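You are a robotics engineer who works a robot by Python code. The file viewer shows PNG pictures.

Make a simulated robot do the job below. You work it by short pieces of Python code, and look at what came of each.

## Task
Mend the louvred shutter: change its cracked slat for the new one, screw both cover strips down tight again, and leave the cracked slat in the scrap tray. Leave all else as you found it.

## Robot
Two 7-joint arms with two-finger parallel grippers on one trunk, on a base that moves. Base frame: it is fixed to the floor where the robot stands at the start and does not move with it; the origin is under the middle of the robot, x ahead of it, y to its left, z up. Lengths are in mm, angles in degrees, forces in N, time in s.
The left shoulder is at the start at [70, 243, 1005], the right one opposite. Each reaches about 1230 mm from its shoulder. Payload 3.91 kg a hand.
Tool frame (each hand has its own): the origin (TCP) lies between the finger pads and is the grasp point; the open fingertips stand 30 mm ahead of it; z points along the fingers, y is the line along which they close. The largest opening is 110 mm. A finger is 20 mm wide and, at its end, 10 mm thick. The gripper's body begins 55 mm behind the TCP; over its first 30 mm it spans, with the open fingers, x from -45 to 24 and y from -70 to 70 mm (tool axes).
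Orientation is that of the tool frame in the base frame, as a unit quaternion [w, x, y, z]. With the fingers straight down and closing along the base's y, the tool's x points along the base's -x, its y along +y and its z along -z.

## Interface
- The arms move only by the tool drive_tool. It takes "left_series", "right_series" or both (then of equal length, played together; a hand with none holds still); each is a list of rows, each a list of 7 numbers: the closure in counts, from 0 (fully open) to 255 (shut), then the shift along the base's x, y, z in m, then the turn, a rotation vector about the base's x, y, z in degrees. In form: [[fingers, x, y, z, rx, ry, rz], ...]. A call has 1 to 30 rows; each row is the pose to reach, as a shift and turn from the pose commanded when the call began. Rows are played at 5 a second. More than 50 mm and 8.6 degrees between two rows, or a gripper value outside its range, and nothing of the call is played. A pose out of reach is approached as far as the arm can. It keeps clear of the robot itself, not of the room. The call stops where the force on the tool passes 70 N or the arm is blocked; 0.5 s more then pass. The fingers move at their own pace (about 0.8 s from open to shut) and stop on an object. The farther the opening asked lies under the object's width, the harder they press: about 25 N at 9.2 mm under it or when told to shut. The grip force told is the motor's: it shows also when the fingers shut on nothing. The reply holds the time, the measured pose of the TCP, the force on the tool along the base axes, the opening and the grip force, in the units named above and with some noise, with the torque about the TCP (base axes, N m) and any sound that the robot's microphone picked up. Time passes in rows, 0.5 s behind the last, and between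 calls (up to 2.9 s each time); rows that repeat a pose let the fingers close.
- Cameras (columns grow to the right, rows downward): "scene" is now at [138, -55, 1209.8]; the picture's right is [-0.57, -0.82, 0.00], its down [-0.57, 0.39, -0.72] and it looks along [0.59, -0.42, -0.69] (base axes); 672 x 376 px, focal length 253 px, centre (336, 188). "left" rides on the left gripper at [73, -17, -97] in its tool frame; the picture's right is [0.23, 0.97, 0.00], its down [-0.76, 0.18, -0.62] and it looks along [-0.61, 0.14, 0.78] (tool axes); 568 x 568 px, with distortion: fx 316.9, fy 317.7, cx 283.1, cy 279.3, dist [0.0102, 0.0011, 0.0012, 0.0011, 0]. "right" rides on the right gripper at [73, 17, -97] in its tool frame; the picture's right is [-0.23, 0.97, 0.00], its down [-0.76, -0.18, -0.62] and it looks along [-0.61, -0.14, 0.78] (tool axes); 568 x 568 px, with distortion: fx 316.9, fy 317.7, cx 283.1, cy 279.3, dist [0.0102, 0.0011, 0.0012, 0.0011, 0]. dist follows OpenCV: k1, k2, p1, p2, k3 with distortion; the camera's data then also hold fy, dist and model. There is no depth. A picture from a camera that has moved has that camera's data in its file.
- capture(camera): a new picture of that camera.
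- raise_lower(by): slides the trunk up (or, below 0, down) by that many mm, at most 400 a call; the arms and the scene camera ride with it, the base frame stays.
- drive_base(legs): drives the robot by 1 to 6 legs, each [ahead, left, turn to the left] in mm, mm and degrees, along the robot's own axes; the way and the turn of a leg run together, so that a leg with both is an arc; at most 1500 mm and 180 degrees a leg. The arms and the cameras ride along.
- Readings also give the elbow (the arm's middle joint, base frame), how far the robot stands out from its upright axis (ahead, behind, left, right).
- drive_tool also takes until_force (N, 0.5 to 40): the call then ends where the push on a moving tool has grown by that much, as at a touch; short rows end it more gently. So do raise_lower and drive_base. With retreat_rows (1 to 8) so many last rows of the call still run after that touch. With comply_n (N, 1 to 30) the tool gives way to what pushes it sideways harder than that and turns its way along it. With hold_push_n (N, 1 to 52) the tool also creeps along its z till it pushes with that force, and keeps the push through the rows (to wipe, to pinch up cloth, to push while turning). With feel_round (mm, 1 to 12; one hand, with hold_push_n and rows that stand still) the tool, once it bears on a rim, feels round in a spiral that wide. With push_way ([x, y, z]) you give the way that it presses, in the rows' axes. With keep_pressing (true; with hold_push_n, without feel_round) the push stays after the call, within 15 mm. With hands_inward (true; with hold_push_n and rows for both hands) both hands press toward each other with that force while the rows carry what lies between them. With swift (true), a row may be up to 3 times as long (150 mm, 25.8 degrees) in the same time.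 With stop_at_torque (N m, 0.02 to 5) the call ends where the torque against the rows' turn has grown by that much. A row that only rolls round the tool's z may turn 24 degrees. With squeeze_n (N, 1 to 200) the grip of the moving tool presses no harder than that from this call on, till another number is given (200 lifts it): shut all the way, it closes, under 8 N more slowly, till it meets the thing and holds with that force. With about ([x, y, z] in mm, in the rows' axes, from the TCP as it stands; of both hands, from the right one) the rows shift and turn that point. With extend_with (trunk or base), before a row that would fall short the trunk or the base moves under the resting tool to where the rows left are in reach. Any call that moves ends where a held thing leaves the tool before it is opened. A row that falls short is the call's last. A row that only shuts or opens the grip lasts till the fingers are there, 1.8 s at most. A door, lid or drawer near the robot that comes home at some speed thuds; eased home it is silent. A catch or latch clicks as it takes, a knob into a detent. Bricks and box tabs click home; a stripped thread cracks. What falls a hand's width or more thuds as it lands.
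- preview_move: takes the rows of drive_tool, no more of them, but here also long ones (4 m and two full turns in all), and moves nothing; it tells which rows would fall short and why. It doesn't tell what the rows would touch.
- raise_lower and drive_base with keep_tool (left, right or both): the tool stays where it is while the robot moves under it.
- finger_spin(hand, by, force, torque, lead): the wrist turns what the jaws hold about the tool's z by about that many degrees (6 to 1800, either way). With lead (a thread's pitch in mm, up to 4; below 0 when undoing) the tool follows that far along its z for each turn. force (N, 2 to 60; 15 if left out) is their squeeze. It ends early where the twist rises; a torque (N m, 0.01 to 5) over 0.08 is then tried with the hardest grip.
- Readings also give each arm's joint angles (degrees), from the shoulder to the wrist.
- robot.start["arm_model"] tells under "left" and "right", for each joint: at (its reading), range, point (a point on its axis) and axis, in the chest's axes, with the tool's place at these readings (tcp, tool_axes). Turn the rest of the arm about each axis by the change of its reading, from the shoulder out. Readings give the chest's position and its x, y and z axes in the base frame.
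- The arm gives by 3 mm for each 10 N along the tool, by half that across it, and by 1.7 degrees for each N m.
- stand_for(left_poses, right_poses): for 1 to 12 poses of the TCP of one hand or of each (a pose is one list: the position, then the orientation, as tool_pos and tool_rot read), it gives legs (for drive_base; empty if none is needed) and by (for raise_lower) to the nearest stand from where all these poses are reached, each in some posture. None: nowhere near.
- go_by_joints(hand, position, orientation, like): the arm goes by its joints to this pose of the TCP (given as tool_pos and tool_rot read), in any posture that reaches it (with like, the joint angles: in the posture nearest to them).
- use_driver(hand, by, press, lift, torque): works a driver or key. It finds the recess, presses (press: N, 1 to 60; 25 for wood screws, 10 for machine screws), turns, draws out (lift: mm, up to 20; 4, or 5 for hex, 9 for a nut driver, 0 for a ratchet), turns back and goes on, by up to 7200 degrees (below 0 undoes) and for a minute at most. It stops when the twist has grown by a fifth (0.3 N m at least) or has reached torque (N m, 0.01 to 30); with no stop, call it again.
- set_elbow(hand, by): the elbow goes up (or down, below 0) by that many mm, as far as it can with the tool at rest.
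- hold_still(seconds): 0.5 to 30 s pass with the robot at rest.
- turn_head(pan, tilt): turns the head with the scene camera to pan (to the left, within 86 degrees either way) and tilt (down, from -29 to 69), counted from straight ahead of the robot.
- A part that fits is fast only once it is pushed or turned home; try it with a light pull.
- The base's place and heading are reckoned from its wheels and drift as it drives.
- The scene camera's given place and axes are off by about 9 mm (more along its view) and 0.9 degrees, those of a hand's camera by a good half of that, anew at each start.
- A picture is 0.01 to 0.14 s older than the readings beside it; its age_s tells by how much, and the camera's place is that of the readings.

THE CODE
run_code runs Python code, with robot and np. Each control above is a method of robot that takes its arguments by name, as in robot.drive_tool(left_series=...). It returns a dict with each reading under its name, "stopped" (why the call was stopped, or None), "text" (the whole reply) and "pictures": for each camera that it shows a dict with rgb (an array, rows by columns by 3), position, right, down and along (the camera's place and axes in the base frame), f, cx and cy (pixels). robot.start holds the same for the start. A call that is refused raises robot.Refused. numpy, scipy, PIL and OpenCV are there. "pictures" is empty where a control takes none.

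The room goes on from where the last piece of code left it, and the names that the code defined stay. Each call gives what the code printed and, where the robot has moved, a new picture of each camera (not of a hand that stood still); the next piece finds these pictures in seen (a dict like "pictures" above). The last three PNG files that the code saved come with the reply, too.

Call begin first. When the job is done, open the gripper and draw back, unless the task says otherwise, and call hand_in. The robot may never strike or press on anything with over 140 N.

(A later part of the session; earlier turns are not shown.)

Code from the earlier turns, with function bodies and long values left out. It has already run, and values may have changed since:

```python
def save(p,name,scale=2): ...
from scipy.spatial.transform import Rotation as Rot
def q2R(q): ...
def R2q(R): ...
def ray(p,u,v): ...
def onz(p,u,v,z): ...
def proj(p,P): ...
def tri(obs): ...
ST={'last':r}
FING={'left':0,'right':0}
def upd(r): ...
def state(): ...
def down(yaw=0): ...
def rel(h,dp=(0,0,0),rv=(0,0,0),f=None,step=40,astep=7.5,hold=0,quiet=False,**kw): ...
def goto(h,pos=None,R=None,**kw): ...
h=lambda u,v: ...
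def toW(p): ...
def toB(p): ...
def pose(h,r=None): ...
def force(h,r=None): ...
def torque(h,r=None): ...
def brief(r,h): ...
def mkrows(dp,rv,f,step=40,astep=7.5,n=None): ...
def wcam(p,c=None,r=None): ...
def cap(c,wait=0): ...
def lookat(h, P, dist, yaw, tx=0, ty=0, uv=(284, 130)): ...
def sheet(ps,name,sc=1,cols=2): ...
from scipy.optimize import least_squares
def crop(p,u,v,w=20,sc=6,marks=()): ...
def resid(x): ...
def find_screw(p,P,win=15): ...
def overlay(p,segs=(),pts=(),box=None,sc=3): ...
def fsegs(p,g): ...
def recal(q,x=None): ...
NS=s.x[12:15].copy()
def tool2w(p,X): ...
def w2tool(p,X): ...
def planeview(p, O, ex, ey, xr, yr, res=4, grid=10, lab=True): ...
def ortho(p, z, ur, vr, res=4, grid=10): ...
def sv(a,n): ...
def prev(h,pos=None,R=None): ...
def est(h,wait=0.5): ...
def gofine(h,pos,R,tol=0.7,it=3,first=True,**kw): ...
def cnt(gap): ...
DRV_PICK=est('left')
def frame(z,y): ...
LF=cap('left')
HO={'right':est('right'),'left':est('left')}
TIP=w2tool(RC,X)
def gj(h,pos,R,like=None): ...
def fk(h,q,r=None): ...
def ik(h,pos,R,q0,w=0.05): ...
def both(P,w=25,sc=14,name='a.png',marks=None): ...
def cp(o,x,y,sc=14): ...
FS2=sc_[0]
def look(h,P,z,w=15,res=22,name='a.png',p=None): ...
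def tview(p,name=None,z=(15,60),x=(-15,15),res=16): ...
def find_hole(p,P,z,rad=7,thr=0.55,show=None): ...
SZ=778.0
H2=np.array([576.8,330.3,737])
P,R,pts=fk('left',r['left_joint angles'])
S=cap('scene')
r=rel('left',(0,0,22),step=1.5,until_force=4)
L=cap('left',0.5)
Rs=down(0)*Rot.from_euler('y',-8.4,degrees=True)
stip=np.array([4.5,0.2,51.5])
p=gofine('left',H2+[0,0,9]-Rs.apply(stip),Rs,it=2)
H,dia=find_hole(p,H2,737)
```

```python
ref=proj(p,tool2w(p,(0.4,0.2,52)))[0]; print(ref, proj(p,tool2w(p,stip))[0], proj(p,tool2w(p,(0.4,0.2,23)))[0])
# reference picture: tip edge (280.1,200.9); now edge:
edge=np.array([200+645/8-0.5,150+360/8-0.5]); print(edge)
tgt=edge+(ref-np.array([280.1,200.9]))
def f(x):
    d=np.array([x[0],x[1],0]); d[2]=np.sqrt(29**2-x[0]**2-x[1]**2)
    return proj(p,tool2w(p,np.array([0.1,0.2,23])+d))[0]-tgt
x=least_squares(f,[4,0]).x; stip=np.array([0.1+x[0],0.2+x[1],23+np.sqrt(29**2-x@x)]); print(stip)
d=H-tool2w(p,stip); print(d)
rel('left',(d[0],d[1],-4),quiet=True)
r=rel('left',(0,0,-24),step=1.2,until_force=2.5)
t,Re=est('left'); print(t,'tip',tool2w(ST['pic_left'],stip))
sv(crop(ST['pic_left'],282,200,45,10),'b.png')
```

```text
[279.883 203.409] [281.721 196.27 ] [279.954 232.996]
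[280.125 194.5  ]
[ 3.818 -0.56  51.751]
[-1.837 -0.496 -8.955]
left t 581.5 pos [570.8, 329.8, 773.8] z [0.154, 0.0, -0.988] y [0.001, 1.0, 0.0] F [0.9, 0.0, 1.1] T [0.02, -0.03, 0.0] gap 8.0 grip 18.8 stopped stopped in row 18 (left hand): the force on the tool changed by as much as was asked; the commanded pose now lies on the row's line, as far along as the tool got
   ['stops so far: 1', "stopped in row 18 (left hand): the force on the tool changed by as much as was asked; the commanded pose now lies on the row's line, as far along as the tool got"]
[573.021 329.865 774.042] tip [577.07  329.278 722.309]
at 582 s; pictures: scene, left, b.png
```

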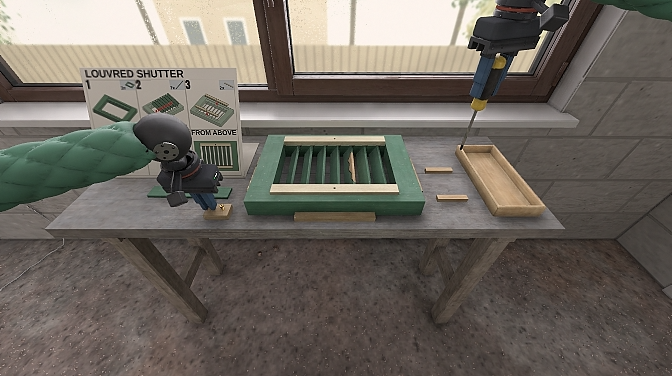

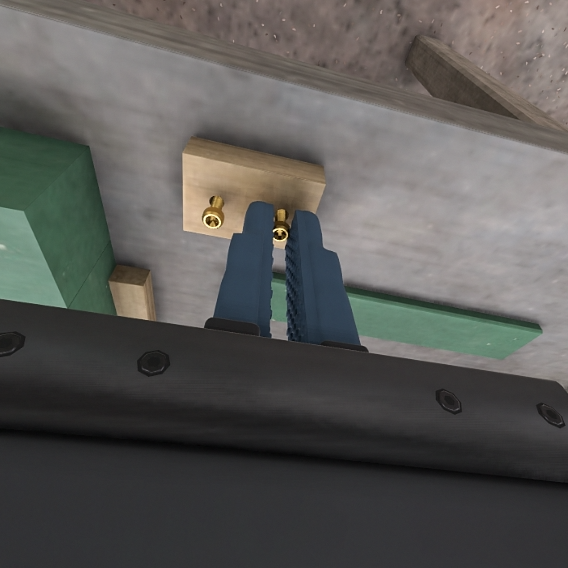

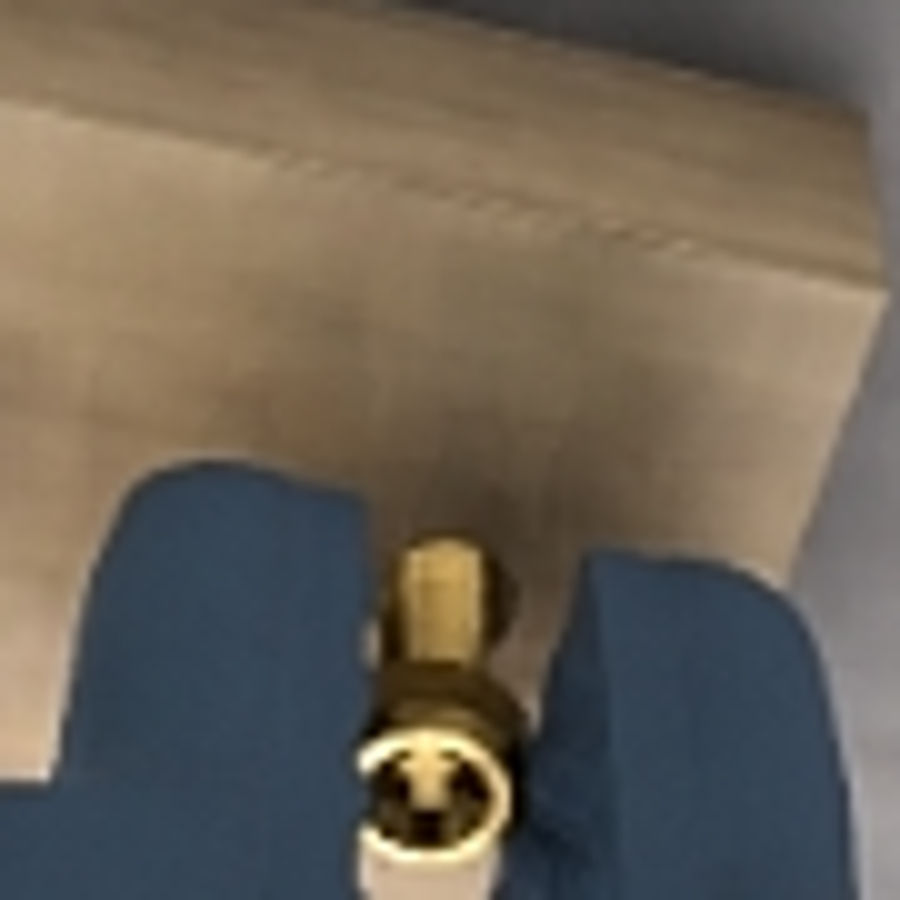

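```python
_brief=brief
def brief(r,h):
    p,R=pose(h,r); M=R.as_matrix()
    print(h,'t',r['t'],'pos',p.round(1).tolist(),'z',M[:,2].round(3).tolist(),'y',M[:,1].round(3).tolist(),'F',force(h,r).round(1).tolist(),'T',torque(h,r).round(2).tolist(),'gap',r[h+'_finger_gap'],'grip',r[h+'_grasp_force'],'elb',toW(r[h+'_elbow']).round().tolist(),'J567',r[h+'_joint angles'][4:],'STOP '+r['stopped'][:60] if r['stopped'] else '')
    ex=[l for l in r['text'].split('\n') if not any(l.startswith(k) for k in ['t:','left_','right_','trunk travel','robot x','stands out','chest ','head pan','left joints allow','right joints allow','stops so far: 1','stopped in row'])]
    if ex: print('  ',ex)
rel('left',f=cnt(17),hold=3,quiet=True,squeeze_n=200)
rel('left',(0,0,25),step=6,quiet=True)
L=cap('left',0.5); sv(crop(L,260,200,70,6),'b.png')
rel('left',(0,0,130),quiet=True)
tl,Rl0=HO['left']; tr,Rr0=HO['right']
REL=(Rl0.inv().apply(tr-tl),Rl0.inv()*Rr0); print(REL[0],REL[1].as_matrix())
RLH=Rot.from_euler('x',-42,degrees=True)*down(-90); PLH=np.array([610,40,950.])
PRH=PLH+RLH.apply(REL[0]); RRH=RLH*REL[1]; print(PRH,RRH.as_matrix(),PRH+RRH.apply(TIP))
prev('right',PRH,RRH); prev('left',PLH-RLH.apply([0,0,80]),RLH)
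print(ik('right',PRH,RRH,ST['last']['right_joint angles']),ik('left',PLH,RLH,ST['last']['left_joint angles']))
```

```text
[-41.012   1.233  16.   ] [[-0.008  0.063  0.998]
 [-1.    -0.001 -0.008]
 [ 0.    -0.998  0.063]]
[611.233  -1.184 965.552] [[-1.    -0.001 -0.008]
 [-0.006  0.714  0.7  ]
 [ 0.006  0.7   -0.714]] [609.924 112.124 851.1  ]
right every row is in reach
left every row is in reach
[100.653  47.516 -88.464 122.883 114.412 -51.16   71.635] [ 72.928  43.47  -56.72  123.666 100.66  -73.592 -12.628]
at 586 s; pictures: scene, left, b.png
```

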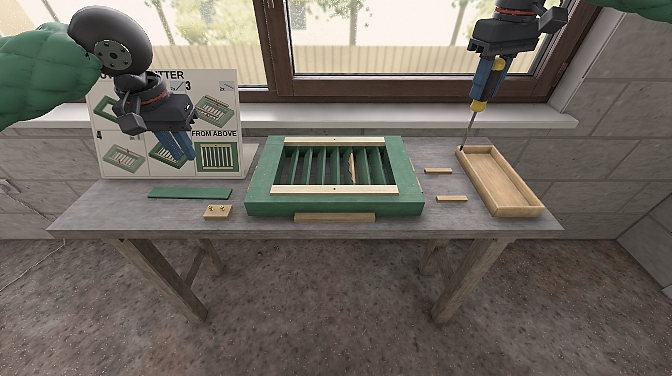

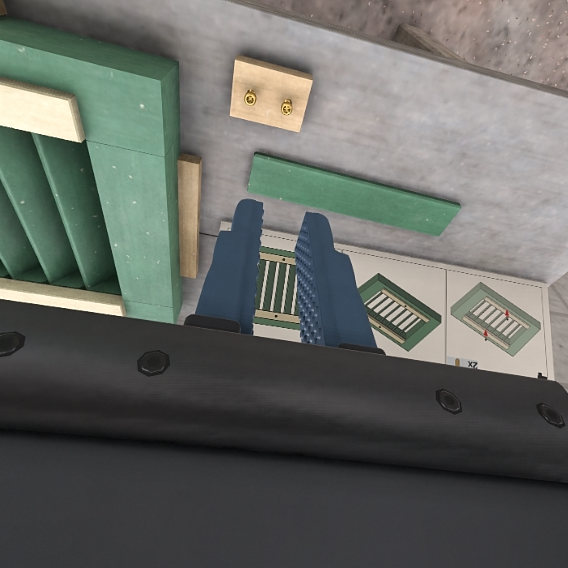

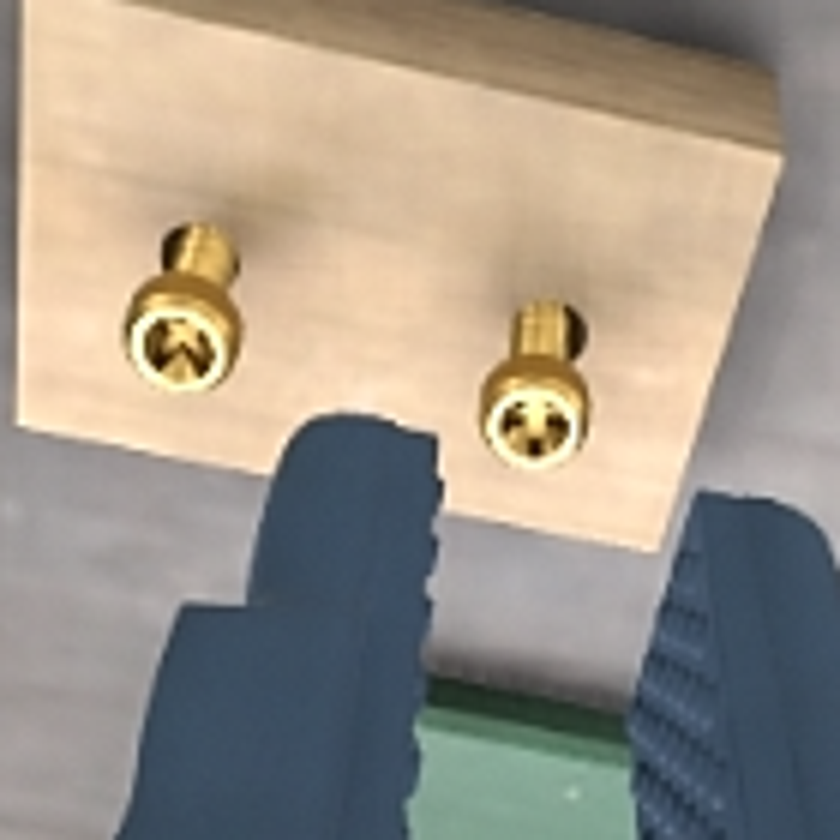

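```python
FING['left']=cnt(50)
goto('left',(590,250,1010),down(-90))
goto('right',PRH+[0,-60,30],RRH)
p=gofine('right',PRH,RRH,it=2); brief(ST['last'],'right')
p=gofine('left',PLH-RLH.apply([0,0,70]),RLH,it=2); brief(ST['last'],'left')
L=cap('left',0.5); R_=cap('right')
A=[tool2w(R_,TIP*s_) for s_ in (0,1)]
sv(np.hstack([overlay(L,[tuple(A)],A,box=(150,0,420,370),sc=2.5),overlay(R_,fsegs(L,50),A,box=(200,0,470,370),sc=2.5)]),'a.png')
```

```text
left t 590.0 pos [591.6, 251.9, 1010.3] z [0.002, 0.006, -1.0] y [1.0, -0.002, 0.002] F [-0.1, -0.8, -0.6] T [-0.02, -0.04, -0.01] gap 50.1 grip 0.1 elb [383.0, 685.0, 1059.0] J567 [108.8, -106.2, -20.8] 
right t 592.7 pos [610.7, -61.8, 997.6] z [-0.01, 0.697, -0.717] y [0.003, 0.717, 0.697] F [0.3, 0.4, -0.1] T [-0.05, -0.02, 0.01] gap 29.0 grip 24.8 elb [415.0, -655.0, 1072.0] J567 [120.9, -55.0, 67.3] 
right at [610.6, -1.8, 963.3] err [0.6, 0.6, 2.3] [-0.19, 0.22, 0.08] F [0.5, -0.1, -0.9] gap 29.0
right t 595.3 pos [610.8, -2.3, 963.3] z [-0.004, 0.702, -0.713] y [-0.002, 0.713, 0.702] F [0.5, -0.1, -0.9] T [-0.02, -0.02, 0.0] gap 29.0 grip 25.1 elb [460.0, -617.0, 1072.0] J567 [113.9, -49.3, 72.7] 
left at [609.4, 85.8, 1000.9] err [0.6, 1.1, 1.1] [-0.0, 0.15, -0.02] F [-0.0, -1.0, -1.1] gap 50.1
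left t 598.8 pos [609.4, 86.3, 1000.7] z [0.002, -0.67, -0.743] y [1.0, 0.001, 0.003] F [-0.0, -1.0, -1.1] T [-0.02, 0.02, 0.0] gap 50.1 grip 0.0 elb [425.0, 657.0, 992.0] J567 [111.8, -67.1, -17.6]
at 599 s; pictures: scene, right, left, a.png
```

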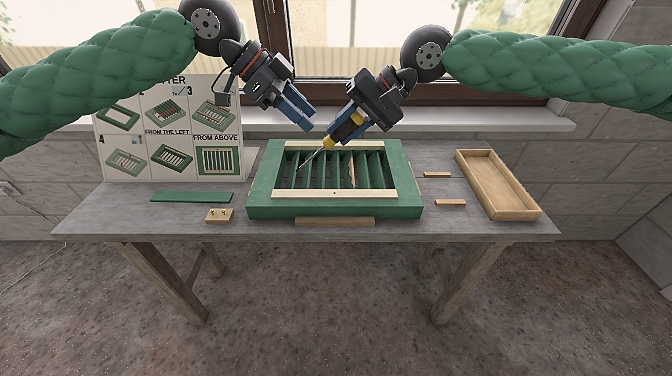

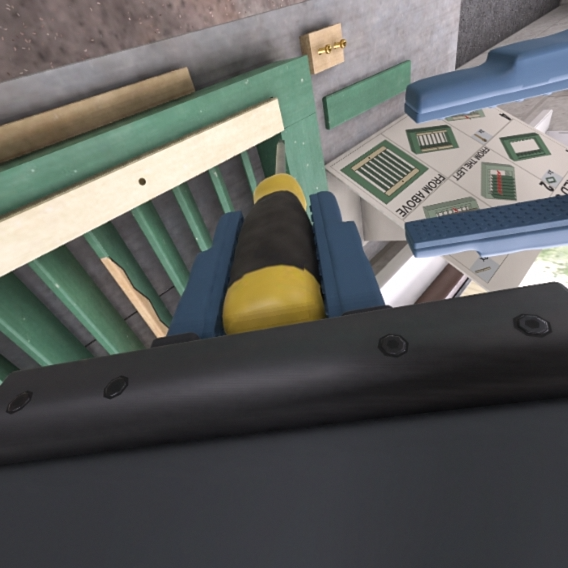

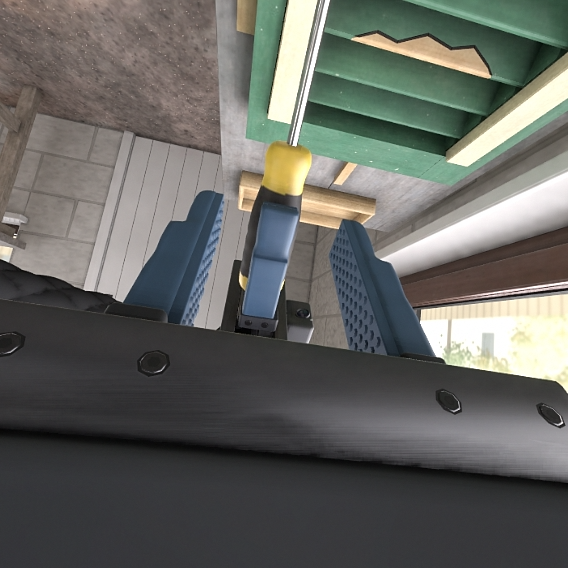

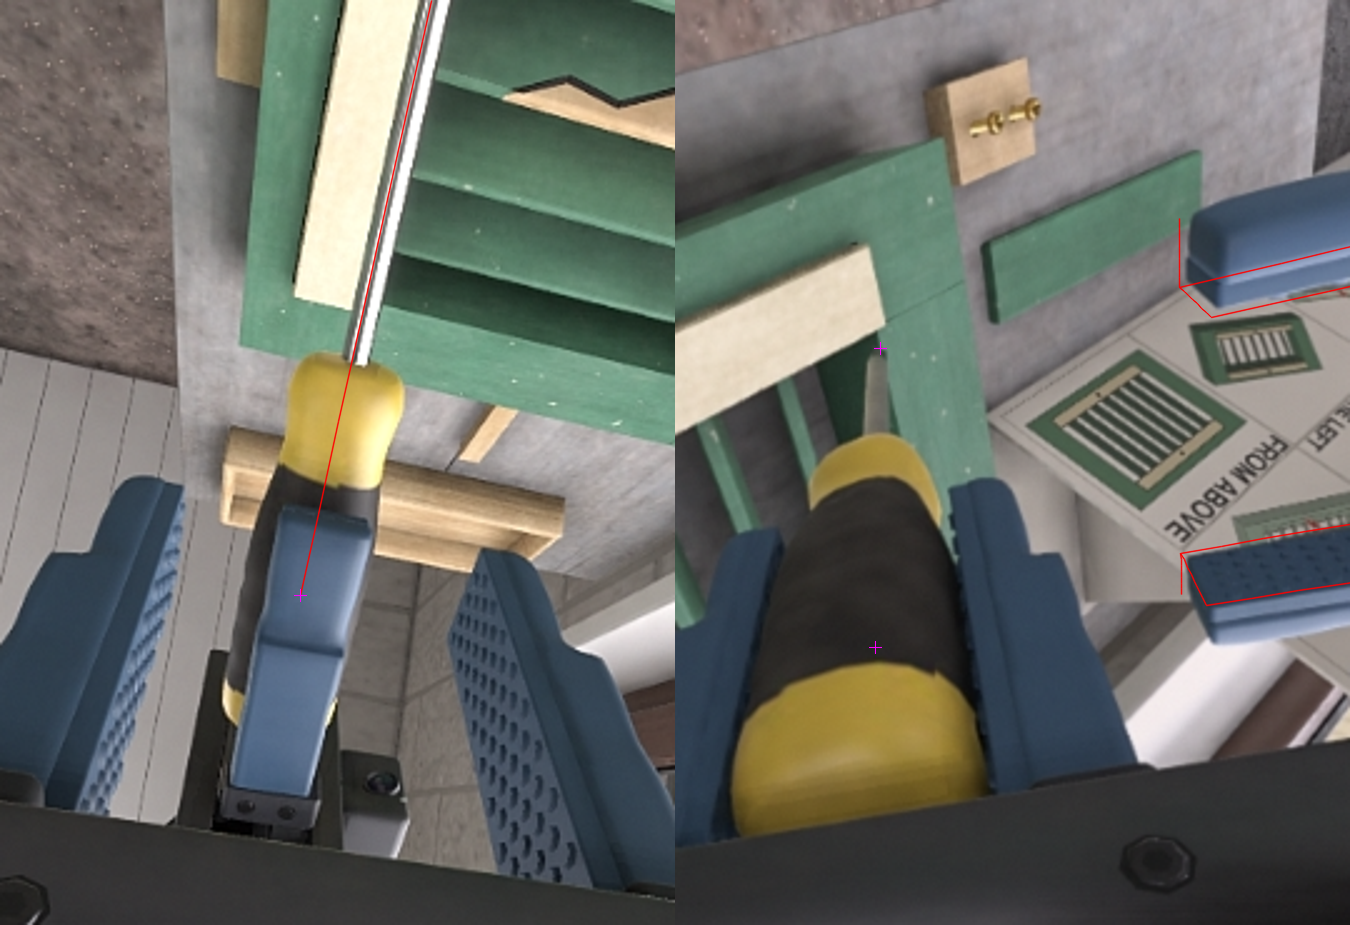

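```python
tr_=R_['tool_est'][0]; tgt=tr_-RLH.apply(REL[0])+[0.7,0,0]
d=tgt-L['tool_est'][0]
r=rel('left',d,step=6,until_force=4)
L=cap('left',0.5)
sv(np.hstack([crop(L,285,240,80,4),crop(LF,285,240,80,4)]),'a.png')
if not r['stopped']:
    rel('left',f=cnt(34),hold=1,quiet=True); r=rel('left',f=255,hold=4)
```

```text
left t 602.8 pos [610.6, 40.5, 948.8] z [0.002, -0.67, -0.743] y [1.0, 0.001, 0.003] F [-0.6, 0.1, -0.5] T [0.0, -0.01, -0.01] gap 50.1 grip 0.0 elb [456.0, 629.0, 970.0] J567 [104.1, -63.0, -14.7] 
left t 605.4 pos [611.3, 40.2, 948.4] z [0.001, -0.668, -0.744] y [1.0, 0.002, 0.001] F [-0.0, -0.8, 0.1] T [0.06, -0.02, 0.1] gap 26.5 grip 25.0 elb [450.0, 628.0, 971.0] J567 [104.1, -63.1, -14.5]
at 605 s; pictures: scene, left, a.png
```

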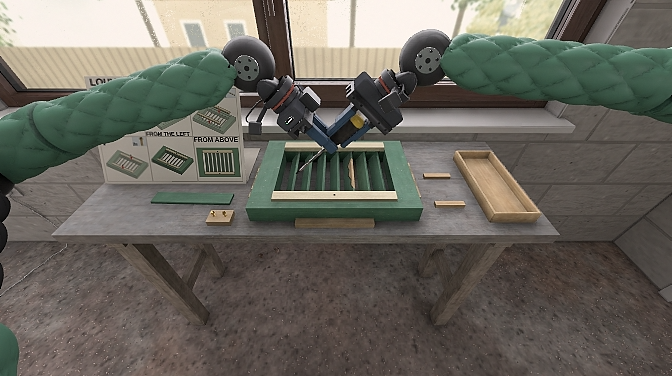

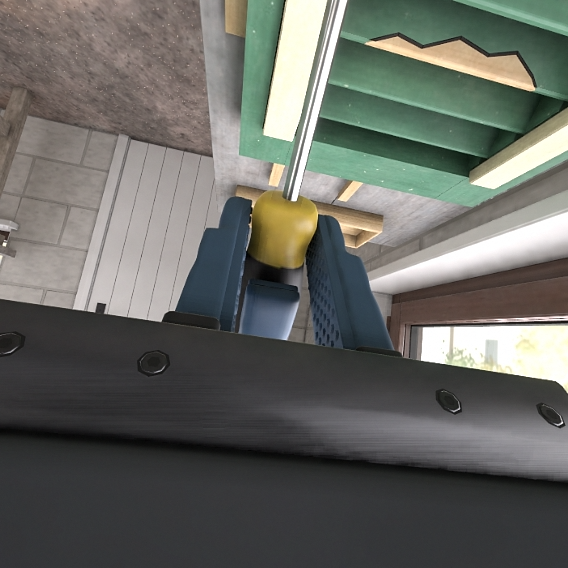

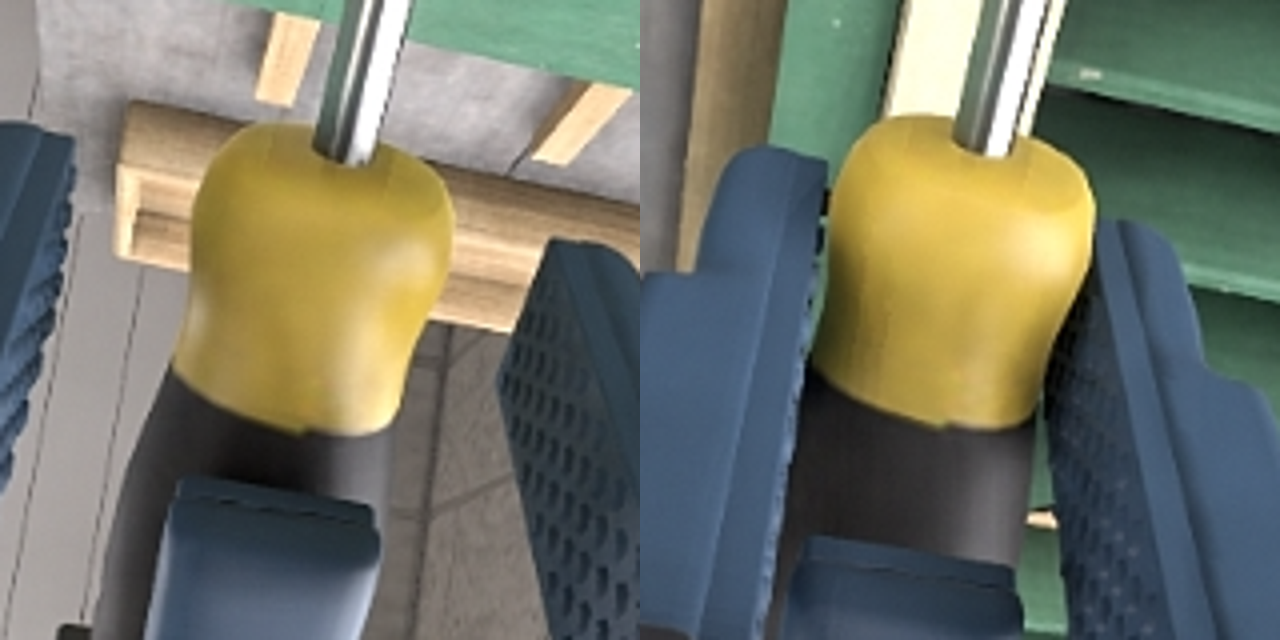

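```python
rel('right',f=cnt(50),hold=3,quiet=True)
rel('right',RRH.apply([0,0,-110]),step=15)
goto('right',(620,-250,1000),down(0))
goto('left',(590,200,950),down(-90),quiet=True)
goto('left',(585,400,930),down(0),quiet=True)
tp_,Rp_=DRV_PICK
goto('left',tp_+[0,0,110],Rp_)
p=gofine('left',tp_+[0,0,12],Rp_,it=2)
r=rel('left',(0,0,-16),step=1.2,until_force=2.5)
print(est('left')[0])
```

```text
right t 609.0 pos [612.4, -80.3, 1040.9] z [-0.01, 0.699, -0.715] y [0.003, 0.715, 0.699] F [-0.1, 0.4, 0.3] T [-0.01, 0.01, -0.03] gap 49.9 grip 0.0 elb [403.0, -659.0, 1091.0] J567 [122.7, -57.9, 66.3] 
right t 611.2 pos [620.5, -246.6, 1000.8] z [-0.003, 0.004, -1.0] y [-0.002, 1.0, 0.004] F [0.5, -0.0, 0.7] T [0.03, -0.01, -0.03] gap 49.9 grip 0.1 elb [365.0, -679.0, 1135.0] J567 [109.0, -95.5, 64.2] 
left t 619.6 pos [580.9, 550.7, 861.8] z [-0.01, -0.001, -1.0] y [-0.999, -0.034, 0.01] F [-0.2, -0.3, -0.8] T [-0.01, 0.01, 0.0] gap 26.5 grip 25.1 elb [138.0, 786.0, 1008.0] J567 [93.1, -95.5, 124.5] 
left at [584.2, 550.2, 763.4] err [-1.3, -0.4, 0.1] [0.16, 0.33, 0.05] F [-0.4, 0.5, -1.2] gap 26.5
left t 625.1 pos [583.3, 549.1, 751.3] z [0.004, -0.001, -1.0] y [-0.999, -0.034, -0.004] F [0.4, -0.4, -0.5] T [0.02, -0.02, 0.03] gap 26.5 grip 25.1 elb [135.0, 786.0, 997.0] J567 [86.2, -84.2, 124.5] STOP stopped in row 12 (left hand): the force on the tool changed
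[583.369 550.164 751.978]
at 626 s; pictures: scene, right, left
```

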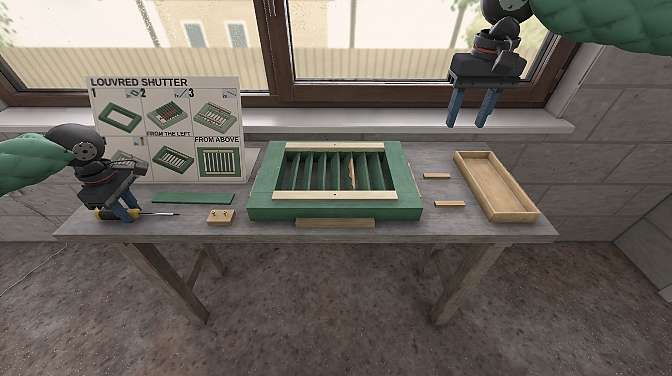

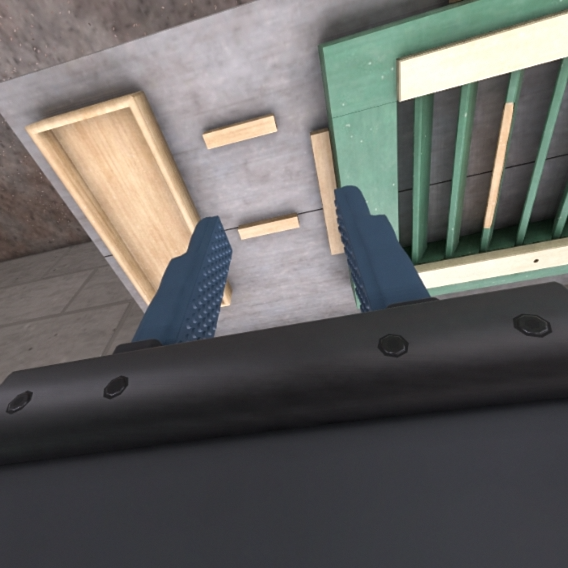

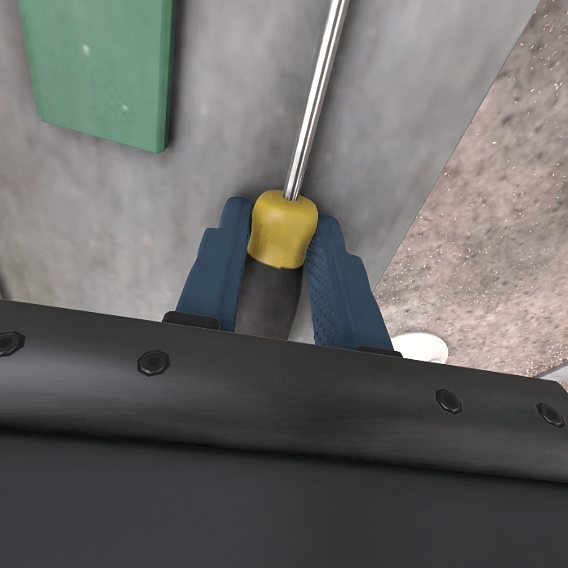

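```python
rel('left',f=cnt(33),hold=4,quiet=True)
rel('left',f=cnt(50),hold=3,quiet=True)
rel('left',(0,0,60),step=10,quiet=True)
L=cap('left',1.0); sv(ortho(L,736,(540,630),(400,660),4),'a.png')
rel('left',(0,-60,120),quiet=True)
FING['right']=0
goto('right',(680,-300,900),down(0),quiet=True); RA=cap('right',0.5)
goto('right',(740,-380,900),down(0),quiet=True); RB=cap('right',0.5)
sv(np.hstack([ortho(RA,730,(520,900),(-540,-180),2.5,20),ortho(RB,730,(520,900),(-540,-180),2.5,20)]),'b.png')
```

```text
at 636 s; pictures: scene, right, left, a.png, b.png
```

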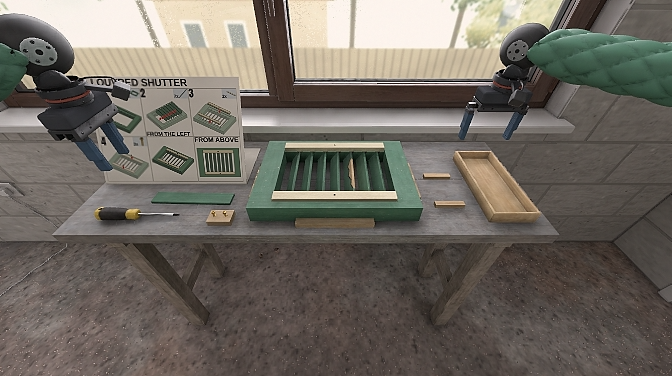

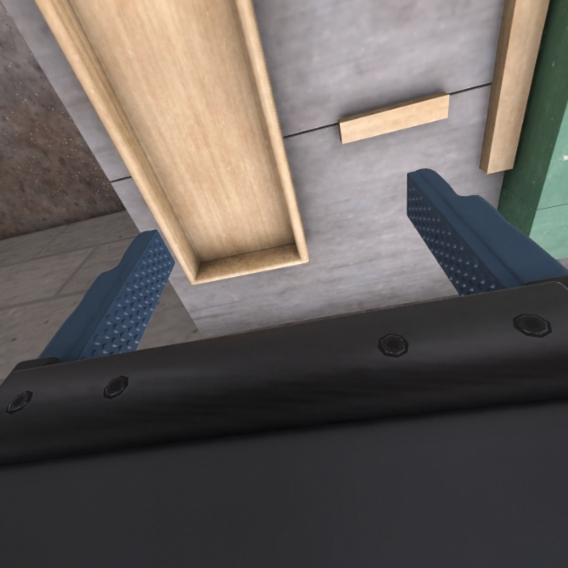

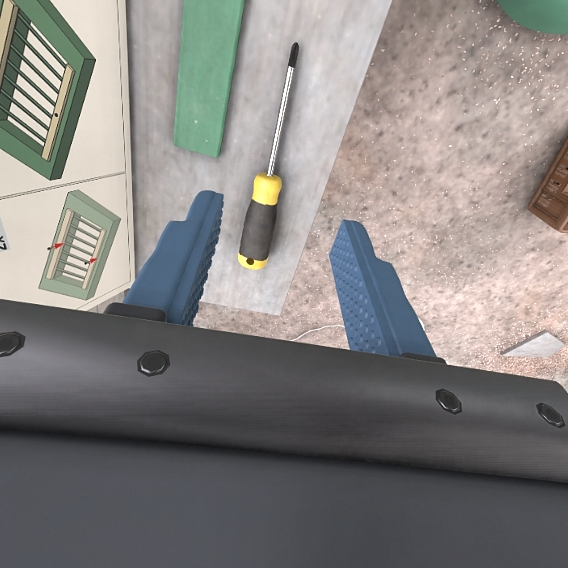

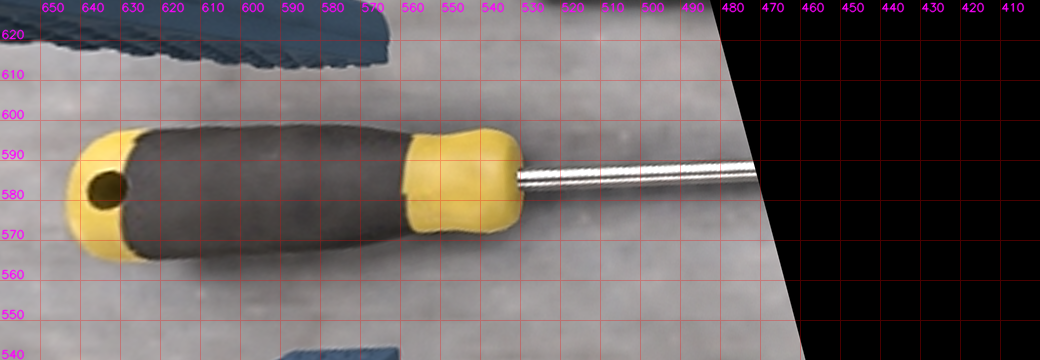

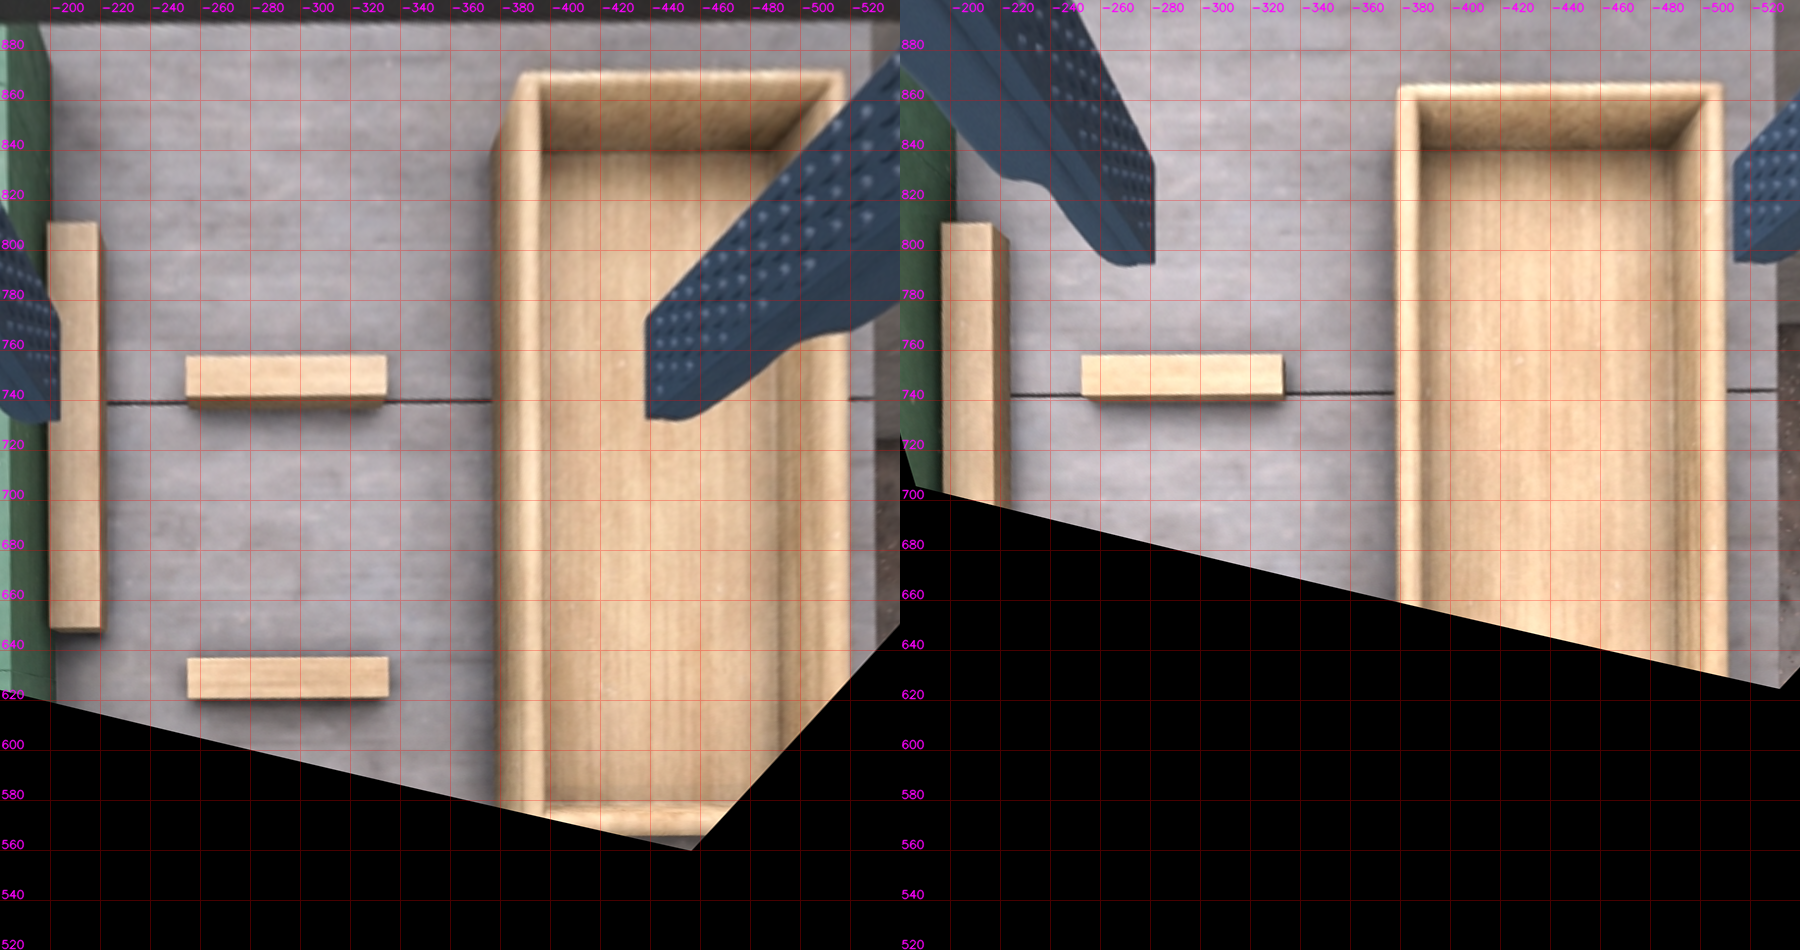

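```python
FING['right']=cnt(46)
goto('right',(612,-100,880),down(45),quiet=True)
p=gofine('right',(612.3,20.6,835),down(90.4),it=2); brief(ST['last'],'right')
H,dia=find_hole(p,NS,SZ); print(H,dia,w2tool(p,H))
sv(ortho(p,SZ,(580,650),(-60,190),6,5),'a.png')
```

```text
right at [612.2, 20.2, 836.6] err [0.1, 0.4, -1.6] [0.14, -0.2, -0.1] F [-0.5, 0.4, -0.6] gap 46.2
right t 641.6 pos [612.0, 19.6, 836.9] z [-0.005, -0.004, -1.0] y [-1.0, -0.008, 0.005] F [-0.5, 0.4, -0.6] T [0.01, -0.02, 0.0] gap 46.2 grip 0.1 elb [555.0, -478.0, 1077.0] J567 [95.9, -83.9, -1.9] 
[612.556  22.215 778.   ] 5.80247688293457 [-2.177 -0.592 58.62 ]
at 642 s; pictures: scene, right, a.png
```

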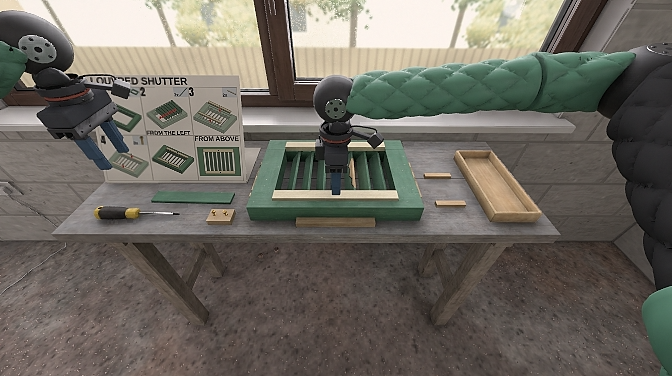

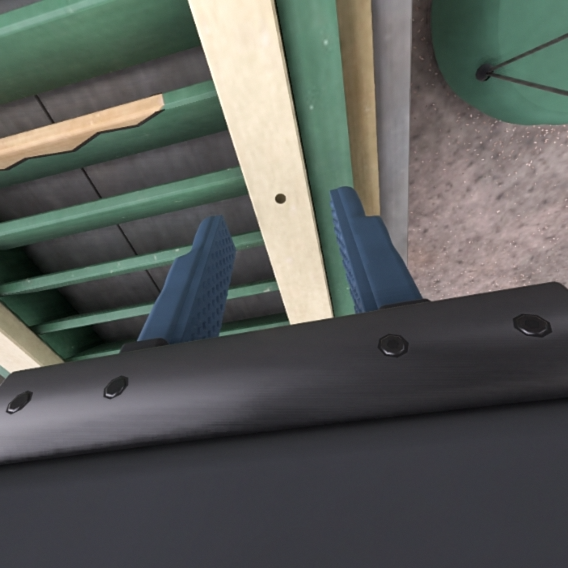

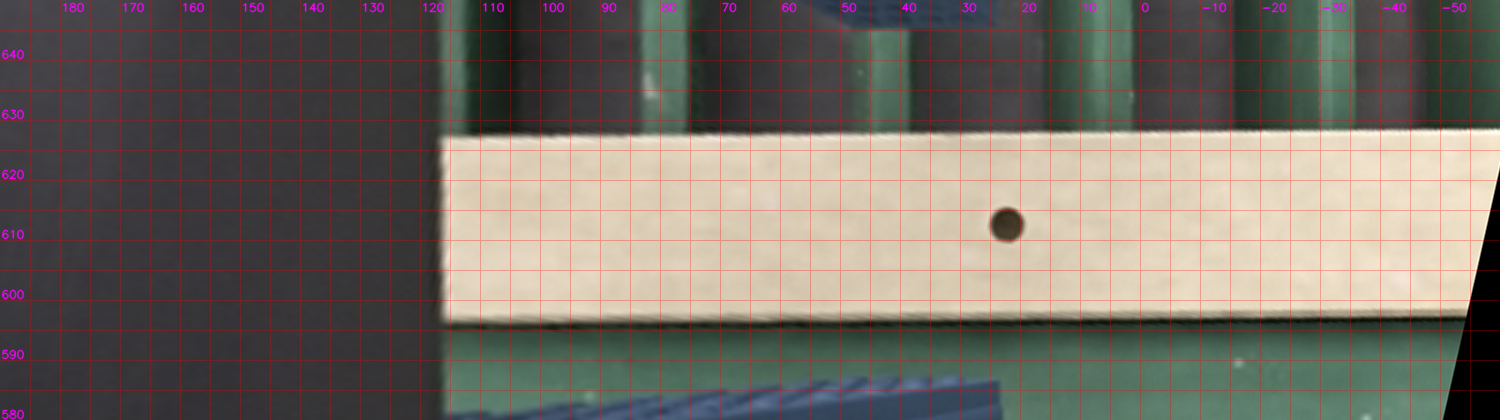

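```python
rel('right',(0.3,1.8,-26),step=8,quiet=True)
r=rel('right',(0,0,-14),step=1,until_force=2.5)
t,Re=est('right'); print(t); 
rel('right',(0,0,1.2),quiet=True)
rel('right',f=cnt(35),hold=1,quiet=True); r=rel('right',f=255,hold=4)
STRIP={'near':est('right')}; SP={'near':ST['pic_right']}; print(STRIP['near'][0],force('right'))
r=rel('right',(0,0,15),step=1.5,until_force=6)
```

```text
right t 645.8 pos [613.4, 21.6, 799.5] z [-0.006, -0.001, -1.0] y [-1.0, -0.008, 0.006] F [0.5, 1.2, 1.5] T [0.01, 0.05, -0.03] gap 46.2 grip 0.0 elb [560.0, -474.0, 1060.0] J567 [92.9, -82.1, -1.5] STOP stopped in row 12 (right hand): the force on the tool change
[612.449  21.487 799.798]
right t 649.3 pos [612.7, 21.8, 801.1] z [-0.007, 0.004, -1.0] y [-1.0, -0.008, 0.007] F [-0.0, 0.3, -0.5] T [0.02, 0.03, -0.01] gap 30.8 grip 25.1 elb [559.0, -476.0, 1059.0] J567 [93.0, -81.9, -1.6] 
[612.731  21.439 801.439] [-0.108  0.28  -0.1  ]
right t 652.3 pos [611.1, 21.8, 816.9] z [-0.007, 0.004, -1.0] y [-1.0, -0.008, 0.007] F [-0.0, 0.1, -1.8] T [-0.02, -0.02, -0.01] gap 30.8 grip 25.1 elb [556.0, -480.0, 1067.0] J567 [94.2, -82.8, -1.7]
at 652 s; pictures: scene, right
```

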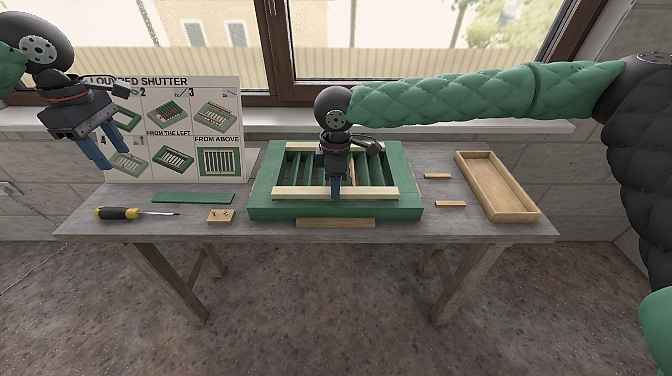

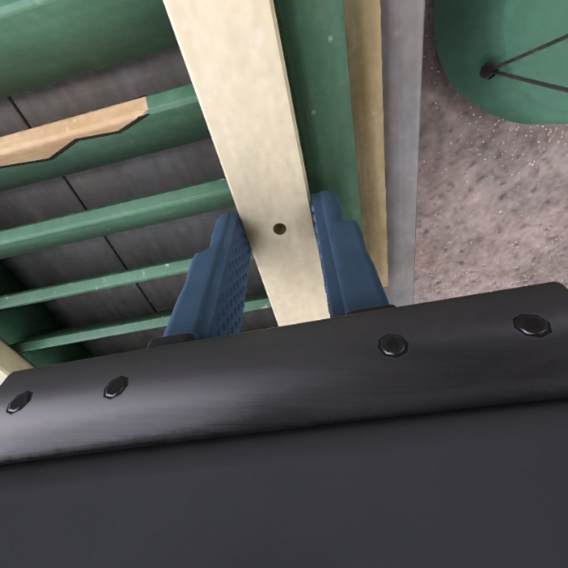

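```python
rel('right',(0,0,60),step=20,quiet=True)
goto('right',(690,-318.5,880),down(0.4),step=25,astep=5)
p=gofine('right',(690,-318.5,800),down(0.4),it=2)
S=cap('scene'); sv(crop(S,420,185,90,5),'b.png')
sv(ortho(p,777,(560,860),(-400,-200),3,10),'a.png')
```

```text
right t 657.7 pos [691.8, -320.0, 880.4] z [-0.002, -0.013, -1.0] y [-0.004, 1.0, -0.013] F [-0.7, -0.3, -1.2] T [-0.03, -0.0, -0.02] gap 30.8 grip 25.5 elb [357.0, -697.0, 1075.0] J567 [96.8, -89.6, 53.4] 
right at [688.3, -318.8, 801.3] err [1.7, 0.3, -1.3] [-0.29, 0.19, 0.07] F [0.2, 0.3, -1.3] gap 30.8
at 661 s; pictures: scene, right, b.png, a.png
```

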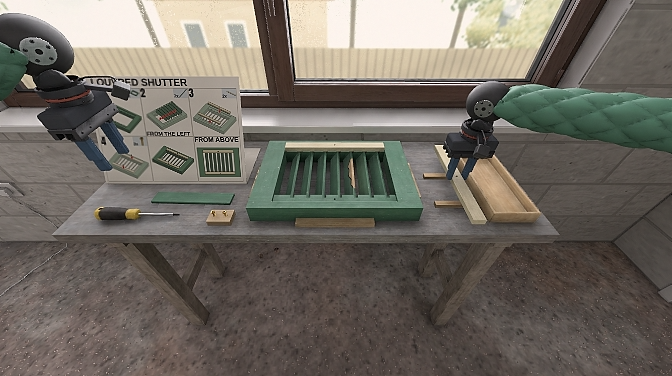

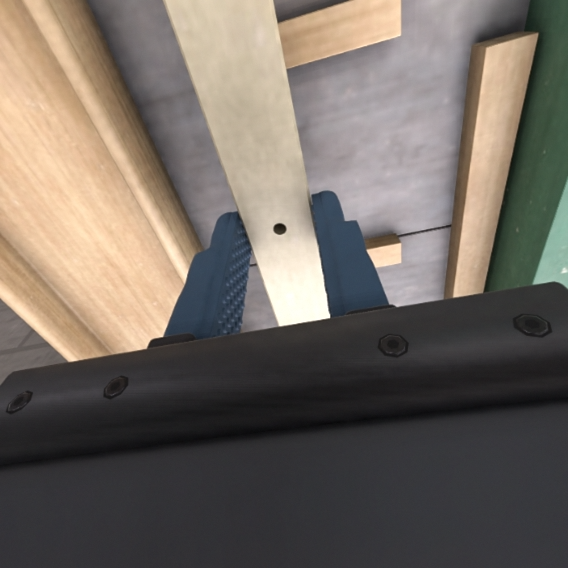

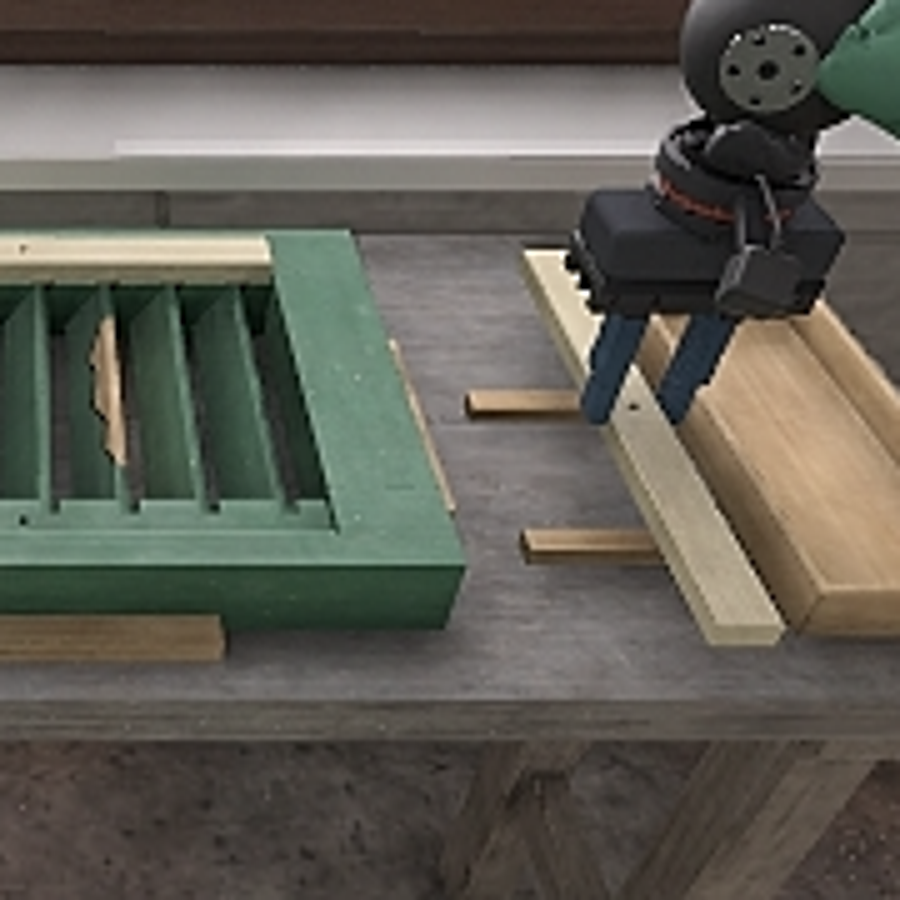

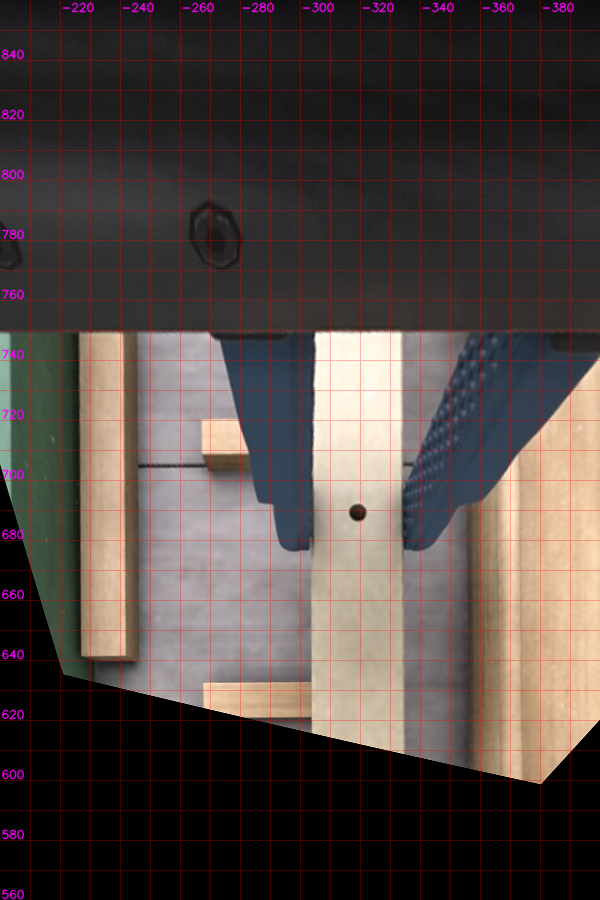

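```python
rel('right',(1,0.5,-15),step=8,quiet=True)
r=rel('right',(0,0,-30),step=1.5,until_force=3)
REST={'near':est('right')}; print(REST['near'][0])
rel('right',f=cnt(40),hold=3,quiet=True)
rel('right',(0,0,100),step=20,quiet=True)
FING['right']=cnt(46)
goto('right',(800,-100,880),down(45),quiet=True)
p=gofine('right',(844.7,22,835),down(90.4),it=2); brief(ST['last'],'right')
H,dia=find_hole(p,FS2,SZ); print(H,dia,w2tool(p,H))
sv(ortho(p,SZ,(810,880),(-60,190),6,5),'a.png')
```

```text
right t 664.2 pos [691.0, -318.8, 771.3] z [0.005, 0.005, -1.0] y [-0.006, 1.0, 0.005] F [0.8, 0.9, 0.3] T [0.04, 0.07, -0.01] gap 30.8 grip 24.4 elb [360.0, -700.0, 1044.0] J567 [90.2, -80.5, 53.8] STOP stopped in row 11 (right hand): the force on the tool change
[ 691.167 -318.21   771.801]
right at [844.6, 22.8, 835.2] err [0.1, -0.8, -0.2] [-0.16, -0.18, -0.06] F [0.5, 0.3, 0.0] gap 45.9
right t 673.3 pos [844.3, 22.6, 835.4] z [-0.003, 0.002, -1.0] y [-1.0, -0.008, 0.003] F [0.5, 0.3, 0.0] T [0.01, 0.04, -0.03] gap 45.9 grip 0.0 elb [582.0, -414.0, 1068.0] J567 [96.0, -85.6, -26.4] 
[845.217  23.299 778.   ] 5.856351852416992 [-0.288 -0.758 57.207]
at 673 s; pictures: scene, right, a.png
```

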